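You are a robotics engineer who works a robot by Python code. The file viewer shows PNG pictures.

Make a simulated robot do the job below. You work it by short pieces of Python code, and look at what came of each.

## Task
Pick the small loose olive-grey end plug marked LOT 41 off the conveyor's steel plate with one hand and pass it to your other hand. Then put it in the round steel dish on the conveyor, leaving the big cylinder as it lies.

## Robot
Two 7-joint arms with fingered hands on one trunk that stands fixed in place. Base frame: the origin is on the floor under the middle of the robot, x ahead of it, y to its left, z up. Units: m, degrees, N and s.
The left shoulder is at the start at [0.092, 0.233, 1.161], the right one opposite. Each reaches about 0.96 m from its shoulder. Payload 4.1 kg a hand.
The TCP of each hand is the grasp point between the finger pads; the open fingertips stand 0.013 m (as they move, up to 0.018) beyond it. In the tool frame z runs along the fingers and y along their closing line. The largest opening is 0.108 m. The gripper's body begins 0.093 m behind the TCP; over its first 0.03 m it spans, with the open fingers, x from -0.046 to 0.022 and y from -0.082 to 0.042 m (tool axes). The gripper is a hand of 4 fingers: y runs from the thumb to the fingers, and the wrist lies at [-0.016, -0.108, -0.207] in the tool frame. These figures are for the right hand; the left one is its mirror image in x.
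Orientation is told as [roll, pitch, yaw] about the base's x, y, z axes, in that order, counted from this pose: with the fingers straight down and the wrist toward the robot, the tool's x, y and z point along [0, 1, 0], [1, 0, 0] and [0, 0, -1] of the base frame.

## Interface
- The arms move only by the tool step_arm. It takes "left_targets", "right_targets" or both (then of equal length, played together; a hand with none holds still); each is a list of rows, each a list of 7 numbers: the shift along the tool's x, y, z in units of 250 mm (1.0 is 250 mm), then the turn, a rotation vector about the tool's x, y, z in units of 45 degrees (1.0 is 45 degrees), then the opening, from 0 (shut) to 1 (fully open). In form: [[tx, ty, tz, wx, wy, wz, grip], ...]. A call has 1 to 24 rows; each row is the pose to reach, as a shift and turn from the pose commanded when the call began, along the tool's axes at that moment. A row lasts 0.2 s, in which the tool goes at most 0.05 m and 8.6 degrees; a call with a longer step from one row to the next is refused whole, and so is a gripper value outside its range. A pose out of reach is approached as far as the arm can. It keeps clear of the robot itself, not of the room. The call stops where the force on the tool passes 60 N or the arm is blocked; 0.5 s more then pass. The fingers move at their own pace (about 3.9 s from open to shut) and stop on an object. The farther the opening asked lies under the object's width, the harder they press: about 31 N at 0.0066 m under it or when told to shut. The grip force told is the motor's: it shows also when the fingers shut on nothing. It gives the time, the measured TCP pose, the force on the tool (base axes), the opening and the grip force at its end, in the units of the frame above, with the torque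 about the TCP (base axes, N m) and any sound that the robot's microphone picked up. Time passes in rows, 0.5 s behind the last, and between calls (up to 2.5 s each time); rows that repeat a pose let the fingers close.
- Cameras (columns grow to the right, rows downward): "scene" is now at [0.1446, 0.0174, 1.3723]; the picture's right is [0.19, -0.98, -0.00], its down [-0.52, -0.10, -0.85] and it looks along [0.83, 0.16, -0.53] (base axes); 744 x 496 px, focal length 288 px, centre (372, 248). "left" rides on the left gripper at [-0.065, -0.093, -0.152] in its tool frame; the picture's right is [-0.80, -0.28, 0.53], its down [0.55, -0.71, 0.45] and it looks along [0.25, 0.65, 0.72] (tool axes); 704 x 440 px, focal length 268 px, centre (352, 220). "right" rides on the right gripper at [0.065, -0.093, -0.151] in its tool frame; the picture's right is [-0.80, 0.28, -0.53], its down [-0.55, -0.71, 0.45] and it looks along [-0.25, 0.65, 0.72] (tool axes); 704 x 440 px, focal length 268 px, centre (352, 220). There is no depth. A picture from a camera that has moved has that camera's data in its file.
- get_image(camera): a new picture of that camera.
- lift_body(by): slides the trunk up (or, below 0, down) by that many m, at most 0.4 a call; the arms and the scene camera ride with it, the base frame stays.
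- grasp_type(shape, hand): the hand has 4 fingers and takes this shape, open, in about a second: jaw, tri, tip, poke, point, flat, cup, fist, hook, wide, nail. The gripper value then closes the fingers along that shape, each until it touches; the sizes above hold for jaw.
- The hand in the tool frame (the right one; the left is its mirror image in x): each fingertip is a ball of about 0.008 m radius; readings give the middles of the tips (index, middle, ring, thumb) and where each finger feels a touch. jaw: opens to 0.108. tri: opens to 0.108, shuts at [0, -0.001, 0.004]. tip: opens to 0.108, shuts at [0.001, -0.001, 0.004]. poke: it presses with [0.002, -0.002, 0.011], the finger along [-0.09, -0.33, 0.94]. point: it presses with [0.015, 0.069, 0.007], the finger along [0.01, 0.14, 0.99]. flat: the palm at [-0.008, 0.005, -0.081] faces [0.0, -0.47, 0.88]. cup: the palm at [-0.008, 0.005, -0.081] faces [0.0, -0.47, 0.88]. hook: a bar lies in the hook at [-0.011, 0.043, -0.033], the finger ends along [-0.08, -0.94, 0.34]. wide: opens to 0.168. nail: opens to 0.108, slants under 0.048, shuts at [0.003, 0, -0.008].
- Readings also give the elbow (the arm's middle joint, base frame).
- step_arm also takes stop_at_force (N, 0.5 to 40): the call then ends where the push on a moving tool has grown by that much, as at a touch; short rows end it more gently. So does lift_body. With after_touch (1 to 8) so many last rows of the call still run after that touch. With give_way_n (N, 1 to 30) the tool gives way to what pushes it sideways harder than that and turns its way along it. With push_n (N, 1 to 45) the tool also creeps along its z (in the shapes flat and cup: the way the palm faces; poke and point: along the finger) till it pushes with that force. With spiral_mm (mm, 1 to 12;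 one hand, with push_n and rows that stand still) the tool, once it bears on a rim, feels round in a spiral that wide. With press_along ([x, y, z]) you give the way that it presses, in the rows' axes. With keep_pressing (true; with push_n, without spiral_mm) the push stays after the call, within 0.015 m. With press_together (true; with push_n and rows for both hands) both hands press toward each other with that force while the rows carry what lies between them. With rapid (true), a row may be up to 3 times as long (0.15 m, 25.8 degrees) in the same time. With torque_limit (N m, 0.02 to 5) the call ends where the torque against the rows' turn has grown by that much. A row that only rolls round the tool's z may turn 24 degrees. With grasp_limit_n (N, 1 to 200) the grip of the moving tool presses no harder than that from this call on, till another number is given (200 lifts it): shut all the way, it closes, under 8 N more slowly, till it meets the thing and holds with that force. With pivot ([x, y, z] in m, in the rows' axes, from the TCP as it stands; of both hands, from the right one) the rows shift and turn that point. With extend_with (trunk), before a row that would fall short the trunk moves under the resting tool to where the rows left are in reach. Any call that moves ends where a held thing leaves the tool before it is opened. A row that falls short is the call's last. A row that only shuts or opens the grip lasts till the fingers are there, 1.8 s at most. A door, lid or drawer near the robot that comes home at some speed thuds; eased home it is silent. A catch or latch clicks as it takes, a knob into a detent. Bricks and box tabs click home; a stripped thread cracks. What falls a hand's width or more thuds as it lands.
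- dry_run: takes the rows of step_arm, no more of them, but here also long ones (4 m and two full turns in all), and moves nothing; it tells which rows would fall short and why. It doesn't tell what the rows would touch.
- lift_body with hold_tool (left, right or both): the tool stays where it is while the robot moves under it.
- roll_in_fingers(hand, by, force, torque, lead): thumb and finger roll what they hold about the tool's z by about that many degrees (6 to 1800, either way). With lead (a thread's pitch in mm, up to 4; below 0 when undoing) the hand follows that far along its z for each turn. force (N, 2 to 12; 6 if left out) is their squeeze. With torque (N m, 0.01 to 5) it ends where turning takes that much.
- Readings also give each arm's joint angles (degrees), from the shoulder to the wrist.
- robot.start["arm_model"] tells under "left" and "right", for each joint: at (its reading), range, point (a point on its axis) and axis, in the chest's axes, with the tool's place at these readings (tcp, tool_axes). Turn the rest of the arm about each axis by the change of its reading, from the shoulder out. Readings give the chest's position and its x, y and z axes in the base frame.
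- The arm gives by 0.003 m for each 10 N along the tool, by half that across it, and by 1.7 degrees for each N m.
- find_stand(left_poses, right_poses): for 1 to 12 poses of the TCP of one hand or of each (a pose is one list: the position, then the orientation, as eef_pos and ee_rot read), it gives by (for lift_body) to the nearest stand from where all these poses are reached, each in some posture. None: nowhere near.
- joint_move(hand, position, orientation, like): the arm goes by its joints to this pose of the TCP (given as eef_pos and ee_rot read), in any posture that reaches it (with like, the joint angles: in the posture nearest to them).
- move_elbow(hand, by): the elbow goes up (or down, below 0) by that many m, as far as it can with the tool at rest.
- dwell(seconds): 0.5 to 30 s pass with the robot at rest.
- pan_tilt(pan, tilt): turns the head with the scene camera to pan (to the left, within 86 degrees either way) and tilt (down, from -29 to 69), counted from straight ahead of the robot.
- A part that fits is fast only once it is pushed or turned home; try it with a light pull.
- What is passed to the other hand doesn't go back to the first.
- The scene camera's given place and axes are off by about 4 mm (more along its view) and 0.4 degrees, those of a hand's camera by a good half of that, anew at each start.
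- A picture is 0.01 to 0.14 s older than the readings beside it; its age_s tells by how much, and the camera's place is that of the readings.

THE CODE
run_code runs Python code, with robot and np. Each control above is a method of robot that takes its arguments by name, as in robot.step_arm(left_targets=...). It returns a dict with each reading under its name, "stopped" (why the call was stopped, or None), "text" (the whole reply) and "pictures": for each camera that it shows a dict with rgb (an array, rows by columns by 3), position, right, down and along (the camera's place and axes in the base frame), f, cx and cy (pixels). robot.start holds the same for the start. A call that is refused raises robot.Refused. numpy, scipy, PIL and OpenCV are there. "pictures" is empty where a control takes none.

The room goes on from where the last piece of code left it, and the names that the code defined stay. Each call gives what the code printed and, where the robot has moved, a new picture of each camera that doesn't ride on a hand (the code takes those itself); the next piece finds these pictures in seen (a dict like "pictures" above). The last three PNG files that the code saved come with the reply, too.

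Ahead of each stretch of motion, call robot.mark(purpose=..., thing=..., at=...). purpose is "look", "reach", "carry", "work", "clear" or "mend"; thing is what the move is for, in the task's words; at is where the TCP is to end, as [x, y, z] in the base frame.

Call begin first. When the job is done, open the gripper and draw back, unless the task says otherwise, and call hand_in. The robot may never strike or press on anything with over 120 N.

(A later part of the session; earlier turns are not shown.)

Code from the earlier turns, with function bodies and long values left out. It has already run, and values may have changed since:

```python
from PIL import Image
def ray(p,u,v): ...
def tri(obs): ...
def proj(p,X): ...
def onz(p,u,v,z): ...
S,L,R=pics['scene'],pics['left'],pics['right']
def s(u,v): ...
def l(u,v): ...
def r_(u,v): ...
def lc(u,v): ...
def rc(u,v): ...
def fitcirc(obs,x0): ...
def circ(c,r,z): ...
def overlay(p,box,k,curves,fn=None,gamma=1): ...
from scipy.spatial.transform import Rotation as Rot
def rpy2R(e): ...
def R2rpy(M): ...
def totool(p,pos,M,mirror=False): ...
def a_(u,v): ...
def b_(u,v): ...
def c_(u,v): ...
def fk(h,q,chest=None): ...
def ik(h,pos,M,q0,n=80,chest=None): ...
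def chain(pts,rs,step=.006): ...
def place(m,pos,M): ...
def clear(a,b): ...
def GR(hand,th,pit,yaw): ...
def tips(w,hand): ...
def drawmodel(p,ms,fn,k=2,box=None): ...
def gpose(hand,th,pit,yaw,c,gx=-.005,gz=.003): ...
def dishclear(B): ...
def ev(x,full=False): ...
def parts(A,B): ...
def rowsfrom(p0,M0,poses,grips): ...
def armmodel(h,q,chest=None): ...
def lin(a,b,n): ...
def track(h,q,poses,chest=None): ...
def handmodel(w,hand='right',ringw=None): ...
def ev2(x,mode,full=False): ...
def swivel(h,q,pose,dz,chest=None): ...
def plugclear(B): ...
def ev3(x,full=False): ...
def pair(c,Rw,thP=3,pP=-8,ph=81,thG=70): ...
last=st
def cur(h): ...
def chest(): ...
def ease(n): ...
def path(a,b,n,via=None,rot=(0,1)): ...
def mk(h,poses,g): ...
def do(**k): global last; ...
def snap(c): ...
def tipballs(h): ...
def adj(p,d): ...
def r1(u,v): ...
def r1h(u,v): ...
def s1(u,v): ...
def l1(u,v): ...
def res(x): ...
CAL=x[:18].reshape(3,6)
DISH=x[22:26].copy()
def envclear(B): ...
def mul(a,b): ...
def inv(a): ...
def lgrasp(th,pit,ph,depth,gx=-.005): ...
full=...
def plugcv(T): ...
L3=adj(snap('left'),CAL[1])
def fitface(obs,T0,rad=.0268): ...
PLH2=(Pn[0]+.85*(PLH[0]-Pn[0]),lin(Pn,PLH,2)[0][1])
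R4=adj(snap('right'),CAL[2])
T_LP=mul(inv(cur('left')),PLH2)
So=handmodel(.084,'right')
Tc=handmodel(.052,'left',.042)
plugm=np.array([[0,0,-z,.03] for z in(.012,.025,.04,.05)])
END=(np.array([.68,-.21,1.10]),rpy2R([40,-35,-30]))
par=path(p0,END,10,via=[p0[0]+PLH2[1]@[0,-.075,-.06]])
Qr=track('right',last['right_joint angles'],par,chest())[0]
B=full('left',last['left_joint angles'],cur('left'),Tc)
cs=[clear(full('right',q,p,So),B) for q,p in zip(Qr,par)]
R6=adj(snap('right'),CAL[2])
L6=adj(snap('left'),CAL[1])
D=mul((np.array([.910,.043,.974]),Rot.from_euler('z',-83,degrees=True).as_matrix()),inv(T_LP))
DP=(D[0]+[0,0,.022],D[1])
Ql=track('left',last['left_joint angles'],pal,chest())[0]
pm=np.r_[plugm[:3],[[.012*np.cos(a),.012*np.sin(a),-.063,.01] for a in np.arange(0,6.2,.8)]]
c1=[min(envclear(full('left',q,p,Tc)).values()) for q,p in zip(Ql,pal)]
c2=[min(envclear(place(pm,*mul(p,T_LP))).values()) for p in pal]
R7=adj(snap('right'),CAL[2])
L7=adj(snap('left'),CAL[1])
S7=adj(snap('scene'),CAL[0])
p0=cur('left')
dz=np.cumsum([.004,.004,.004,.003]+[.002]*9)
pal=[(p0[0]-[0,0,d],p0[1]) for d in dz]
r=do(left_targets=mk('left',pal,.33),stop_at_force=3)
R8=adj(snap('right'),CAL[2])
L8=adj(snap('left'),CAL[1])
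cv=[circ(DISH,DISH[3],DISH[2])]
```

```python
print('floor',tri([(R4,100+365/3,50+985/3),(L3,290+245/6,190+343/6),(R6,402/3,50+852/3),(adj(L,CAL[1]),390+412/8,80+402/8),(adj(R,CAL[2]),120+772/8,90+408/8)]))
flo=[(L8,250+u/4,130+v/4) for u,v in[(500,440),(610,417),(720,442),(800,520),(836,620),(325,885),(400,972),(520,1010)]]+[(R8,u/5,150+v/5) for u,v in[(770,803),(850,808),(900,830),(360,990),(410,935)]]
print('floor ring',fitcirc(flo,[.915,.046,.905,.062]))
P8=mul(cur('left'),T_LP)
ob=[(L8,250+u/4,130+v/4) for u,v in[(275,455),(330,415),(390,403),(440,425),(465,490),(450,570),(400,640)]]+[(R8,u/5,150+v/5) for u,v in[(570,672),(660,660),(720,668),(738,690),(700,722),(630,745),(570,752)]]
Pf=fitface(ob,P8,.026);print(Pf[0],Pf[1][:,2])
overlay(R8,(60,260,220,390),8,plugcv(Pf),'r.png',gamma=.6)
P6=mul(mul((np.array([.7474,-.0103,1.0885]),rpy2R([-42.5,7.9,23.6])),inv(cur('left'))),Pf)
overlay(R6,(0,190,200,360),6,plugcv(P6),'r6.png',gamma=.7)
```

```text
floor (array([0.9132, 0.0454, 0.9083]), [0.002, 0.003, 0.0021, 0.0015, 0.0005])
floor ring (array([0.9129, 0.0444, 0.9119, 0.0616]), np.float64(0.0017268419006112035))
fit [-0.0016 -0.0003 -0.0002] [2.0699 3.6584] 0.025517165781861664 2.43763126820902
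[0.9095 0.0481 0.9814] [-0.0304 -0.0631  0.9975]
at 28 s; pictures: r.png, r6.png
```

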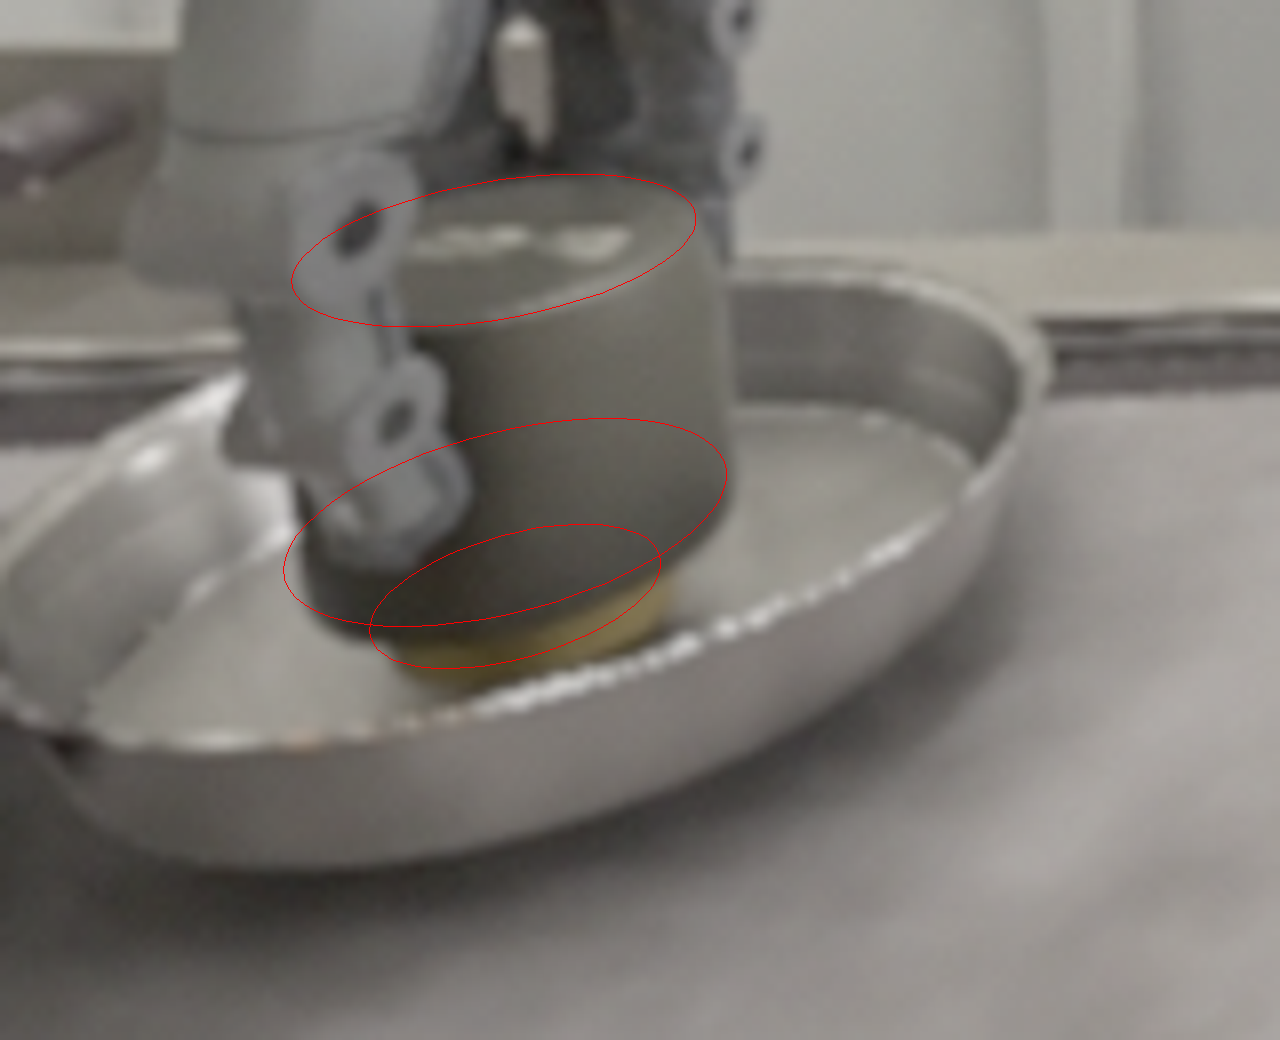

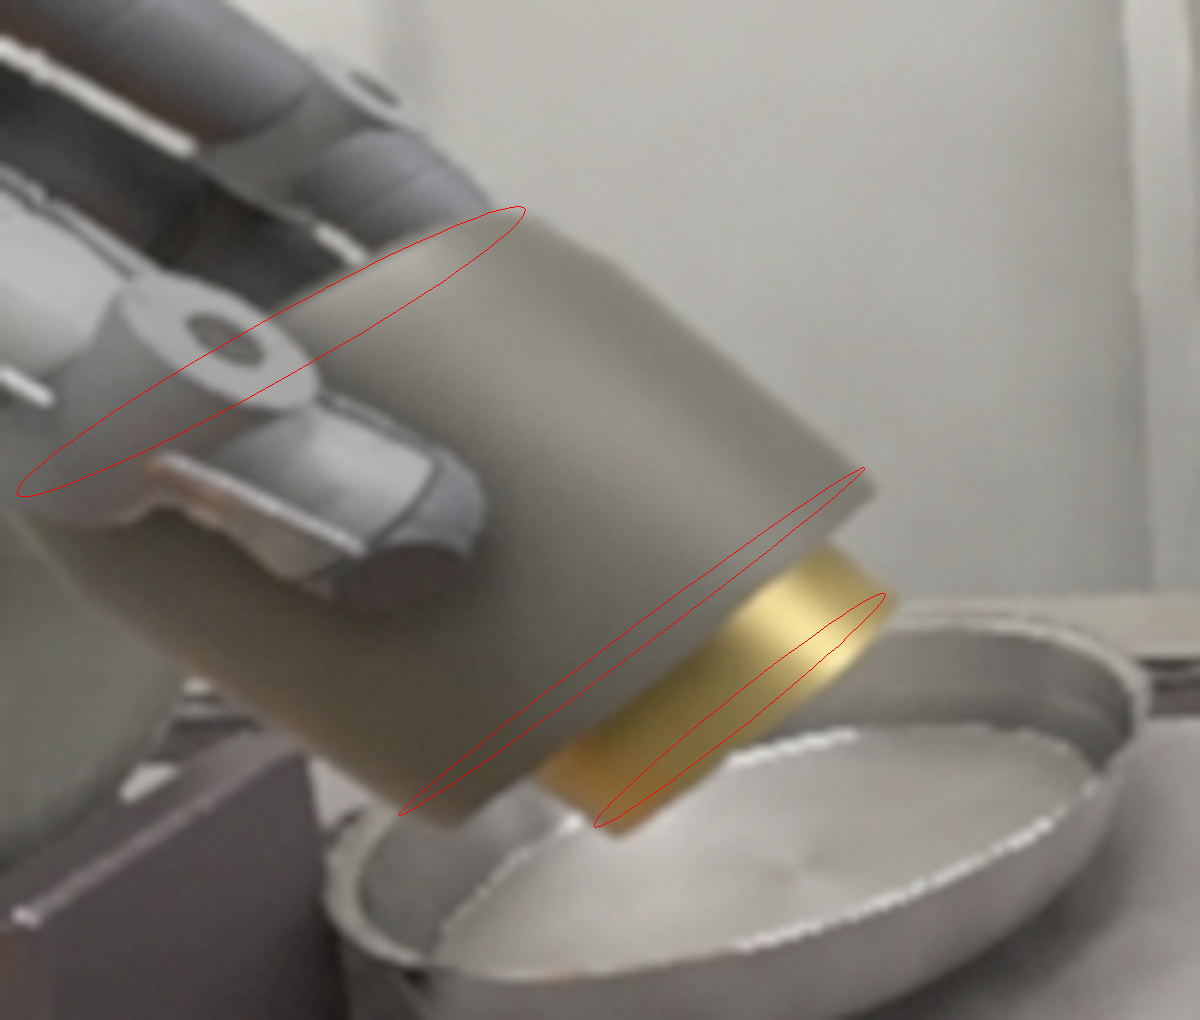

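```python
p0=cur('left')
ENDL=(np.array([.70,.13,1.16]),rpy2R([-3,-5,0]))
pal=path(p0,ENDL,13,via=[p0[0]+[-.003,0,.10],p0[0]+[-.04,0,.19]])
Ql=track('left',last['left_joint angles'],pal,chest())[0]
Ho=handmodel(.08,'left');A=full('right',last['right_joint angles'],cur('right'),handmodel(.108))
c1=[min(envclear(full('left',q,p,Ho)).values()) for q,p in zip(Ql,pal)];c2=[int(1000*clear(place(Ho,*p),place(plugm[1:],*Pf))) for p in pal];c3=min(clear(A,full('left',q,p,Ho)) for q,p in zip(Ql,pal))
print(c1,c2,c3)
g=[.76]*4+[.8,.85,.9,.95]+[1]*5
t=robot.dry_run(left_targets=mk('left',pal,g))['text'];print(t)
assert t.startswith('every') and min(c1)>10 and min(c2)>3
robot.mark(purpose='clear',thing='end plug marked LOT 41, standing in the dish',at=[float(v) for v in ENDL[0]])
r=do(left_targets=[[0,0,0,0,0,0,.76]])
assert r['left_opening']>.075 and 'left_touch' not in r
r=do(left_targets=mk('left',pal,g))
R9=adj(snap('right'),CAL[2]);L9=adj(snap('left'),CAL[1]);S9=snap('scene')
overlay(R9,(0,150,300,400),4,[],'r.png',gamma=.8);overlay(L9,(0,0,704,440),2,[],'l.png',gamma=.9)
W=Image.new('RGB',(1300,1300));W.paste(overlay(S,(225,190,485,320),5,[]),(0,0));W.paste(overlay(S9,(225,190,485,320),5,[]),(0,650));W.save('s.png')
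```

```text
[27, 38, 53, 63, 63, 64, 67, 71, 77, 87, 99, 112, 122] [10, 17, 31, 50, 70, 92, 114, 136, 157, 179, 200, 219, 232] 0.18216878810862047
every row is in reach
left fingertips at the last pose, as now bent (base frame): [[0.733, 0.119, 1.157], [0.735, 0.138, 1.156], [0.728, 0.155, 1.159], [0.666, 0.131, 1.151]]
time: 29.9
left_eef_pos: [0.9079, 0.0417, 0.9598]
left_ee_rot: [-2.8, -8.1, -0.1]
left_ft_force: [0.1, 0.1, 0.5]
left_mean force: [0.45, -0.05, 0.24]
left_wrist_torque: [-0.02, 0.01, 0.0]
left_opening: 0.0827
left_finger_force: 0.0
left_shape: jaw
left_fingertips: [[-0.0085, 0.0492, 0.004], [0.0107, 0.0478, 0.0053], [0.0268, 0.0488, 0.0], [0.006, -0.0486, 0.0032]]
left_joint angles: [86.3, 20.7, -57.4, 29.4, -122.9, 53.0, -149.9]
left_elbow: [0.474, 0.2329, 1.1543]
right_eef_pos: [0.6802, -0.2114, 1.1005]
right_ee_rot: [40.2, -35.0, -30.2]
right_ft_force: [-0.4, 0.3, 0.0]
right_mean force: [0.02, 0.09, 0.02]
right_wrist_torque: [0.0, 0.04, 0.01]
right_opening: 0.1037
right_finger_force: 0.0
right_shape: jaw
right_fingertips: [[0.0093, 0.0616, 0.0043], [-0.0106, 0.0611, 0.0047], [-0.0277, 0.062, 0.0], [-0.0073, -0.0606, 0.0021]]
right_joint angles: [36.2, 40.3, -24.2, 129.9, 0.4, -77.7, 81.8]
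right_elbow: [0.3164, -0.4497, 0.924]
left joints allow a turn about the tool's z of: [10.0, -20.0]
trunk travel left (down, up): [-0.647, 0.293]
chest position: [0.0064, -0.0013, 1.1398]
chest axes: [[1.0, 0.0, -0.005], [0.0, 1.0, 0.0009], [0.005, -0.0009, 1.0]]
head pan, tilt: [10.7, 32.0]
time: 33.6
left_eef_pos: [0.6995, 0.131, 1.1612]
left_ee_rot: [-3.1, -5.4, -0.2]
left_ft_force: [-0.4, 0.0, -0.6]
left_wrist_torque: [0.02, -0.01, 0.03]
left_opening: 0.1039
left_finger_force: 0.0
left_shape: jaw
left_fingertips: [[-0.0093, 0.0625, 0.0025], [0.0092, 0.061, 0.0043], [0.0271, 0.0618, 0.0009], [0.0087, -0.0617, 0.0017]]
left_joint angles: [91.6, 55.1, -53.5, 86.8, -110.7, 85.0, -129.5]
left_elbow: [0.407, 0.4335, 1.2531]
right_eef_pos: [0.6803, -0.2106, 1.1006]
right_ee_rot: [40.1, -35.0, -30.2]
right_ft_force: [0.1, -1.0, 0.4]
right_wrist_torque: [0.03, 0.02, 0.0]
right_opening: 0.1037
right_finger_force: 0.1
right_shape: jaw
right_fingertips: [[0.0093, 0.0616, 0.0043], [-0.0106, 0.0611, 0.0047], [-0.0277, 0.062, 0.0], [-0.0073, -0.0606, 0.0021]]
right_joint angles: [36.2, 40.2, -24.2, 129.8, 0.4, -77.6, 81.8]
right_elbow: [0.3164, -0.4497, 0.924]
left joints allow a turn about the tool's z of: [30.0, -120.0]
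trunk travel left (down, up): [-0.647, 0.293]
chest position: [0.0052, -0.0004, 1.1414]
chest axes: [[1.0, 0.0, -0.0045], [0.0, 1.0, 0.0001], [0.0045, -0.0001, 1.0]]
head pan, tilt: [10.7, 32.0]
at 34 s; pictures: scene, r.png, l.png, s.png
```

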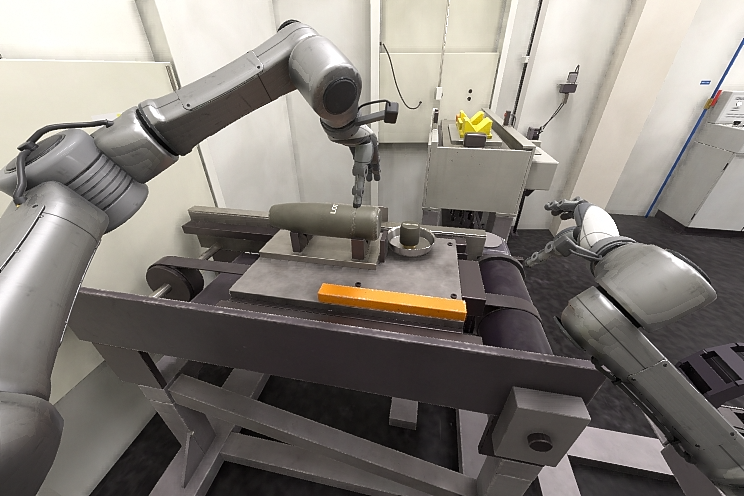

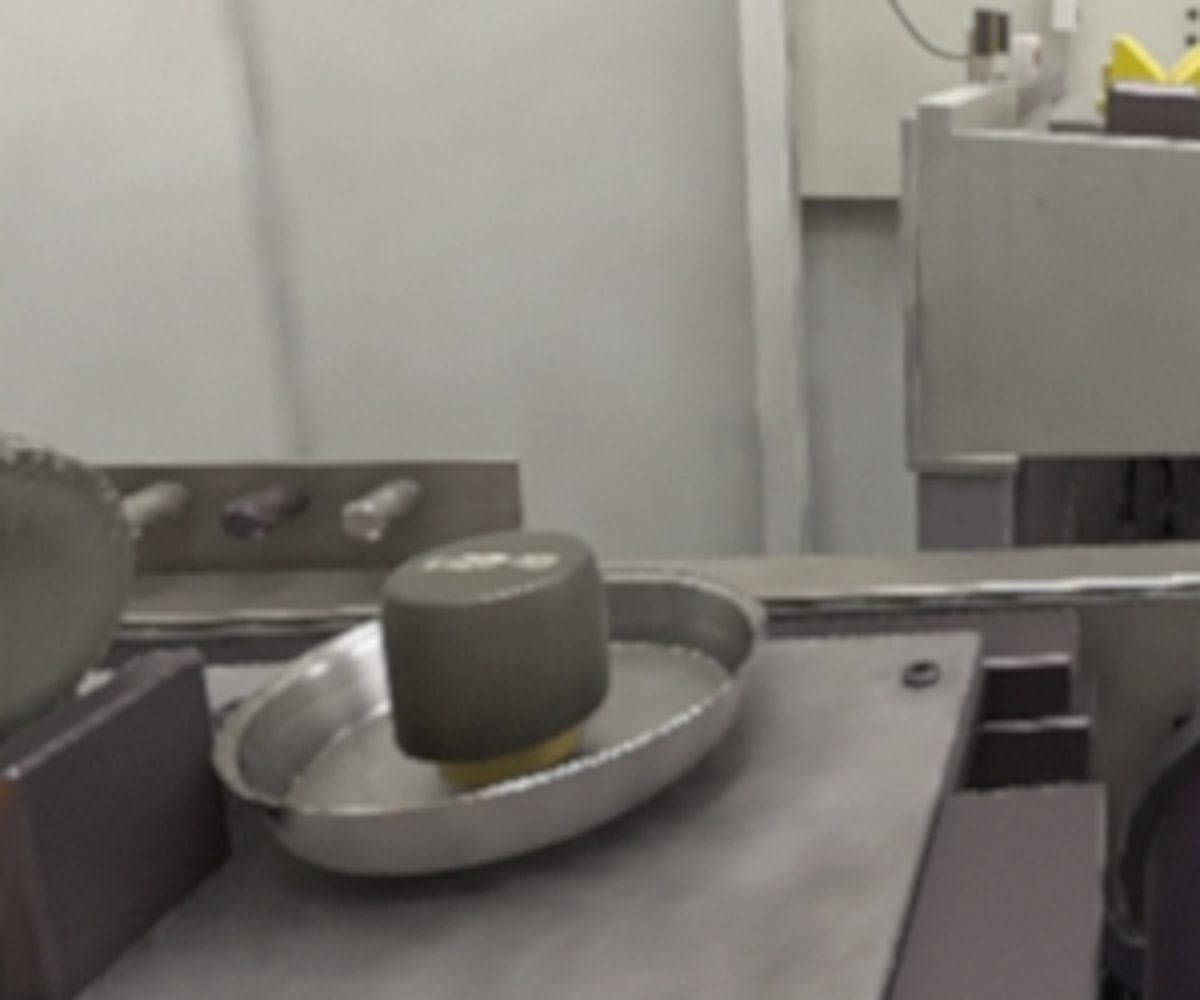

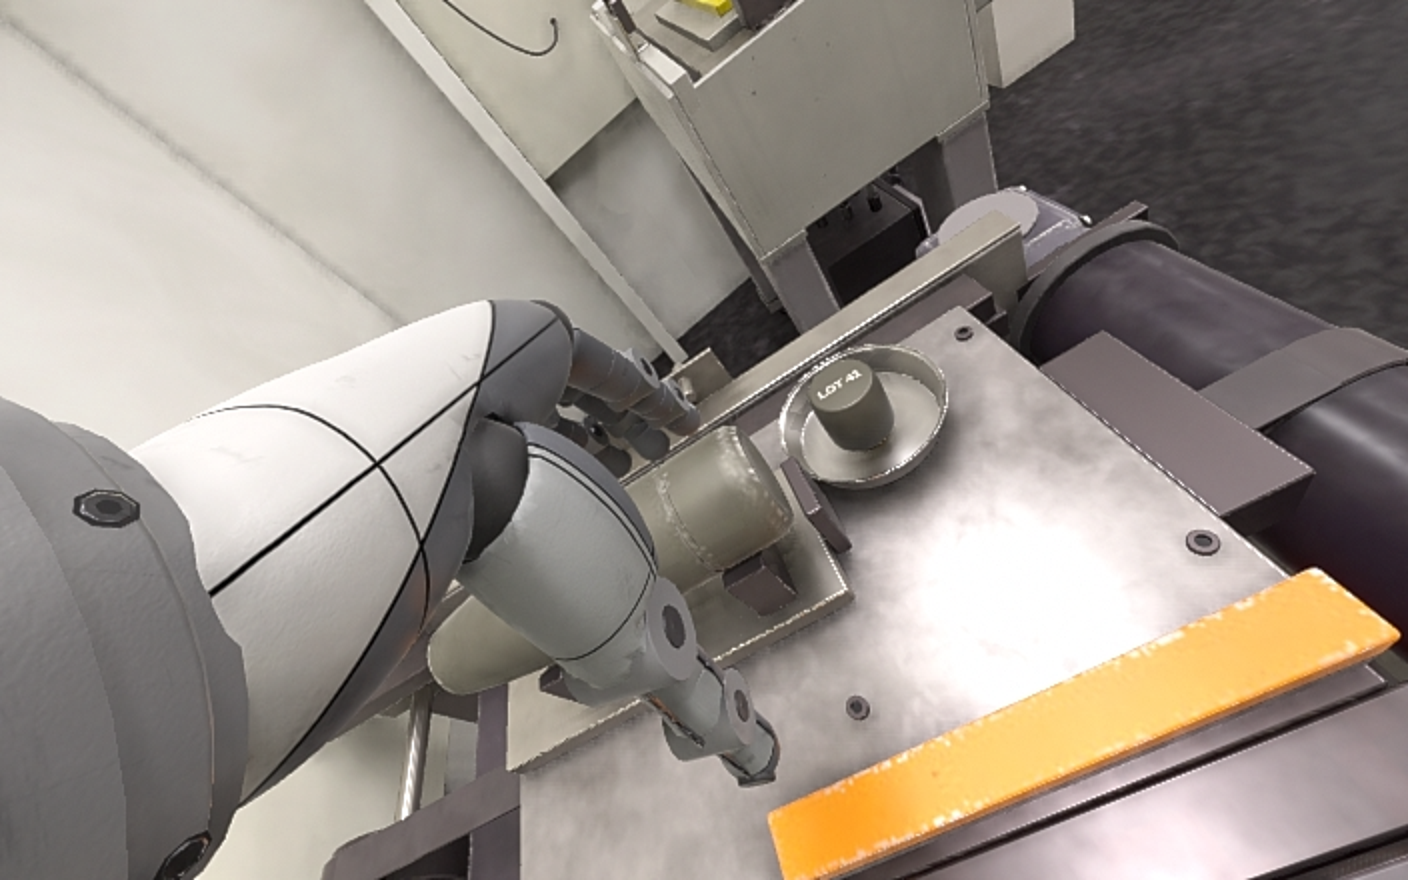

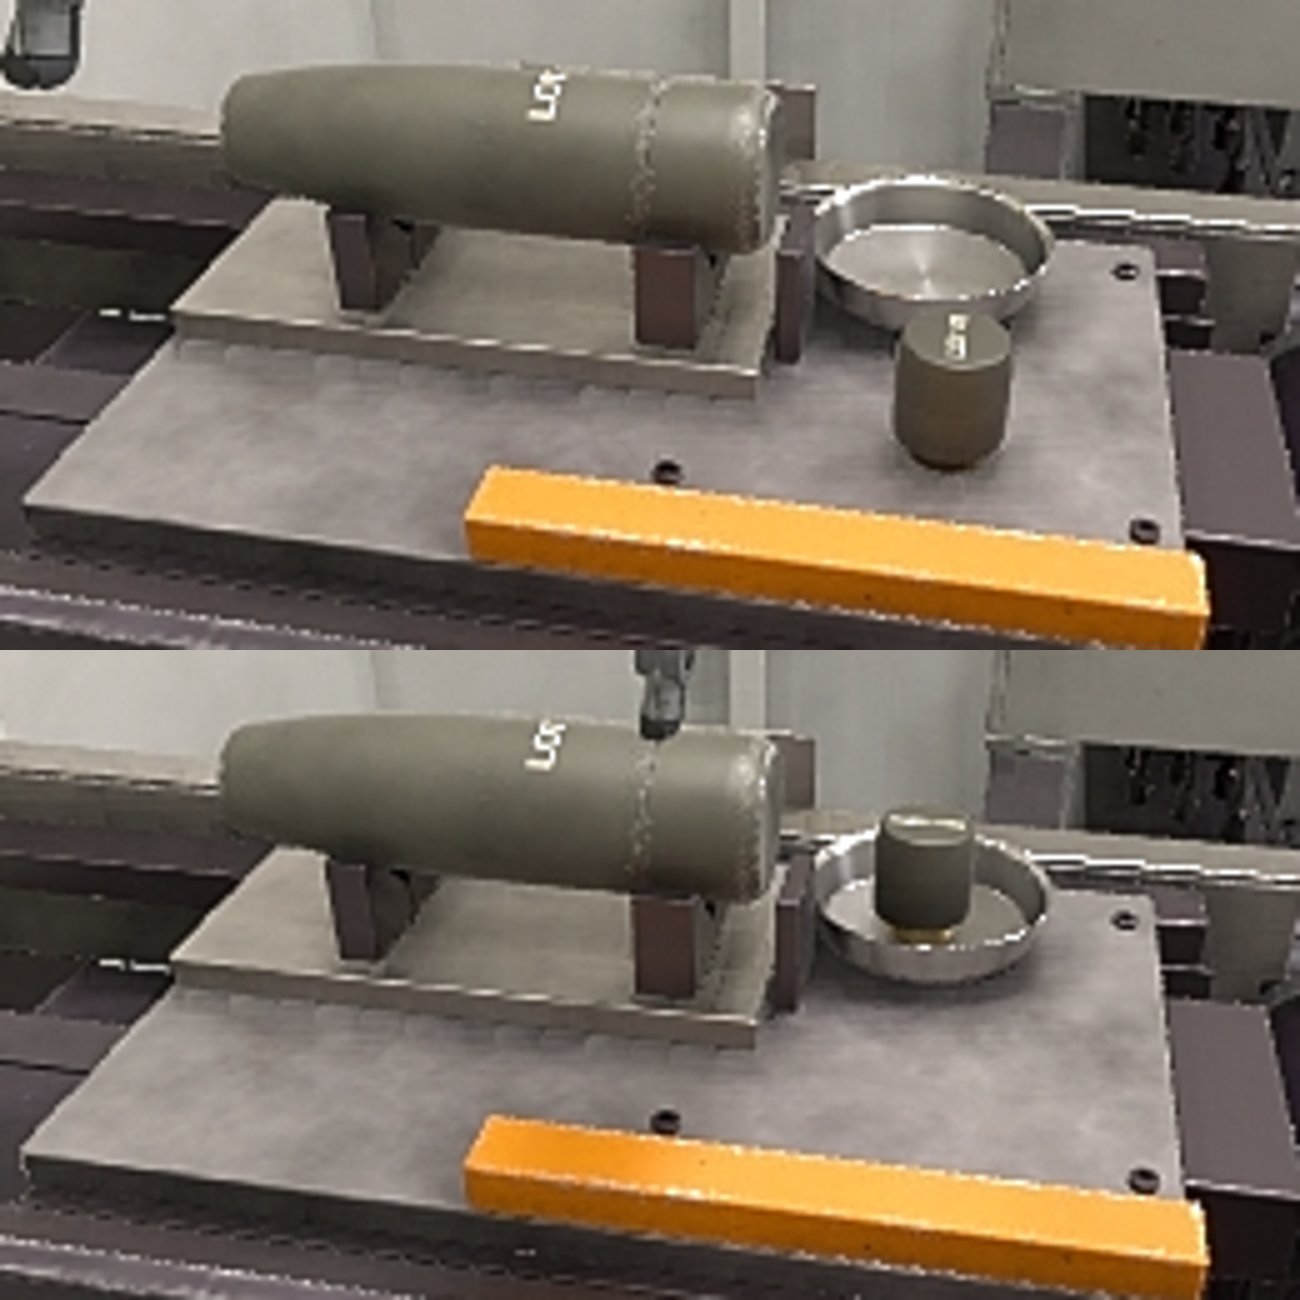

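Request:
hand_in()

```text
Handed in.
```

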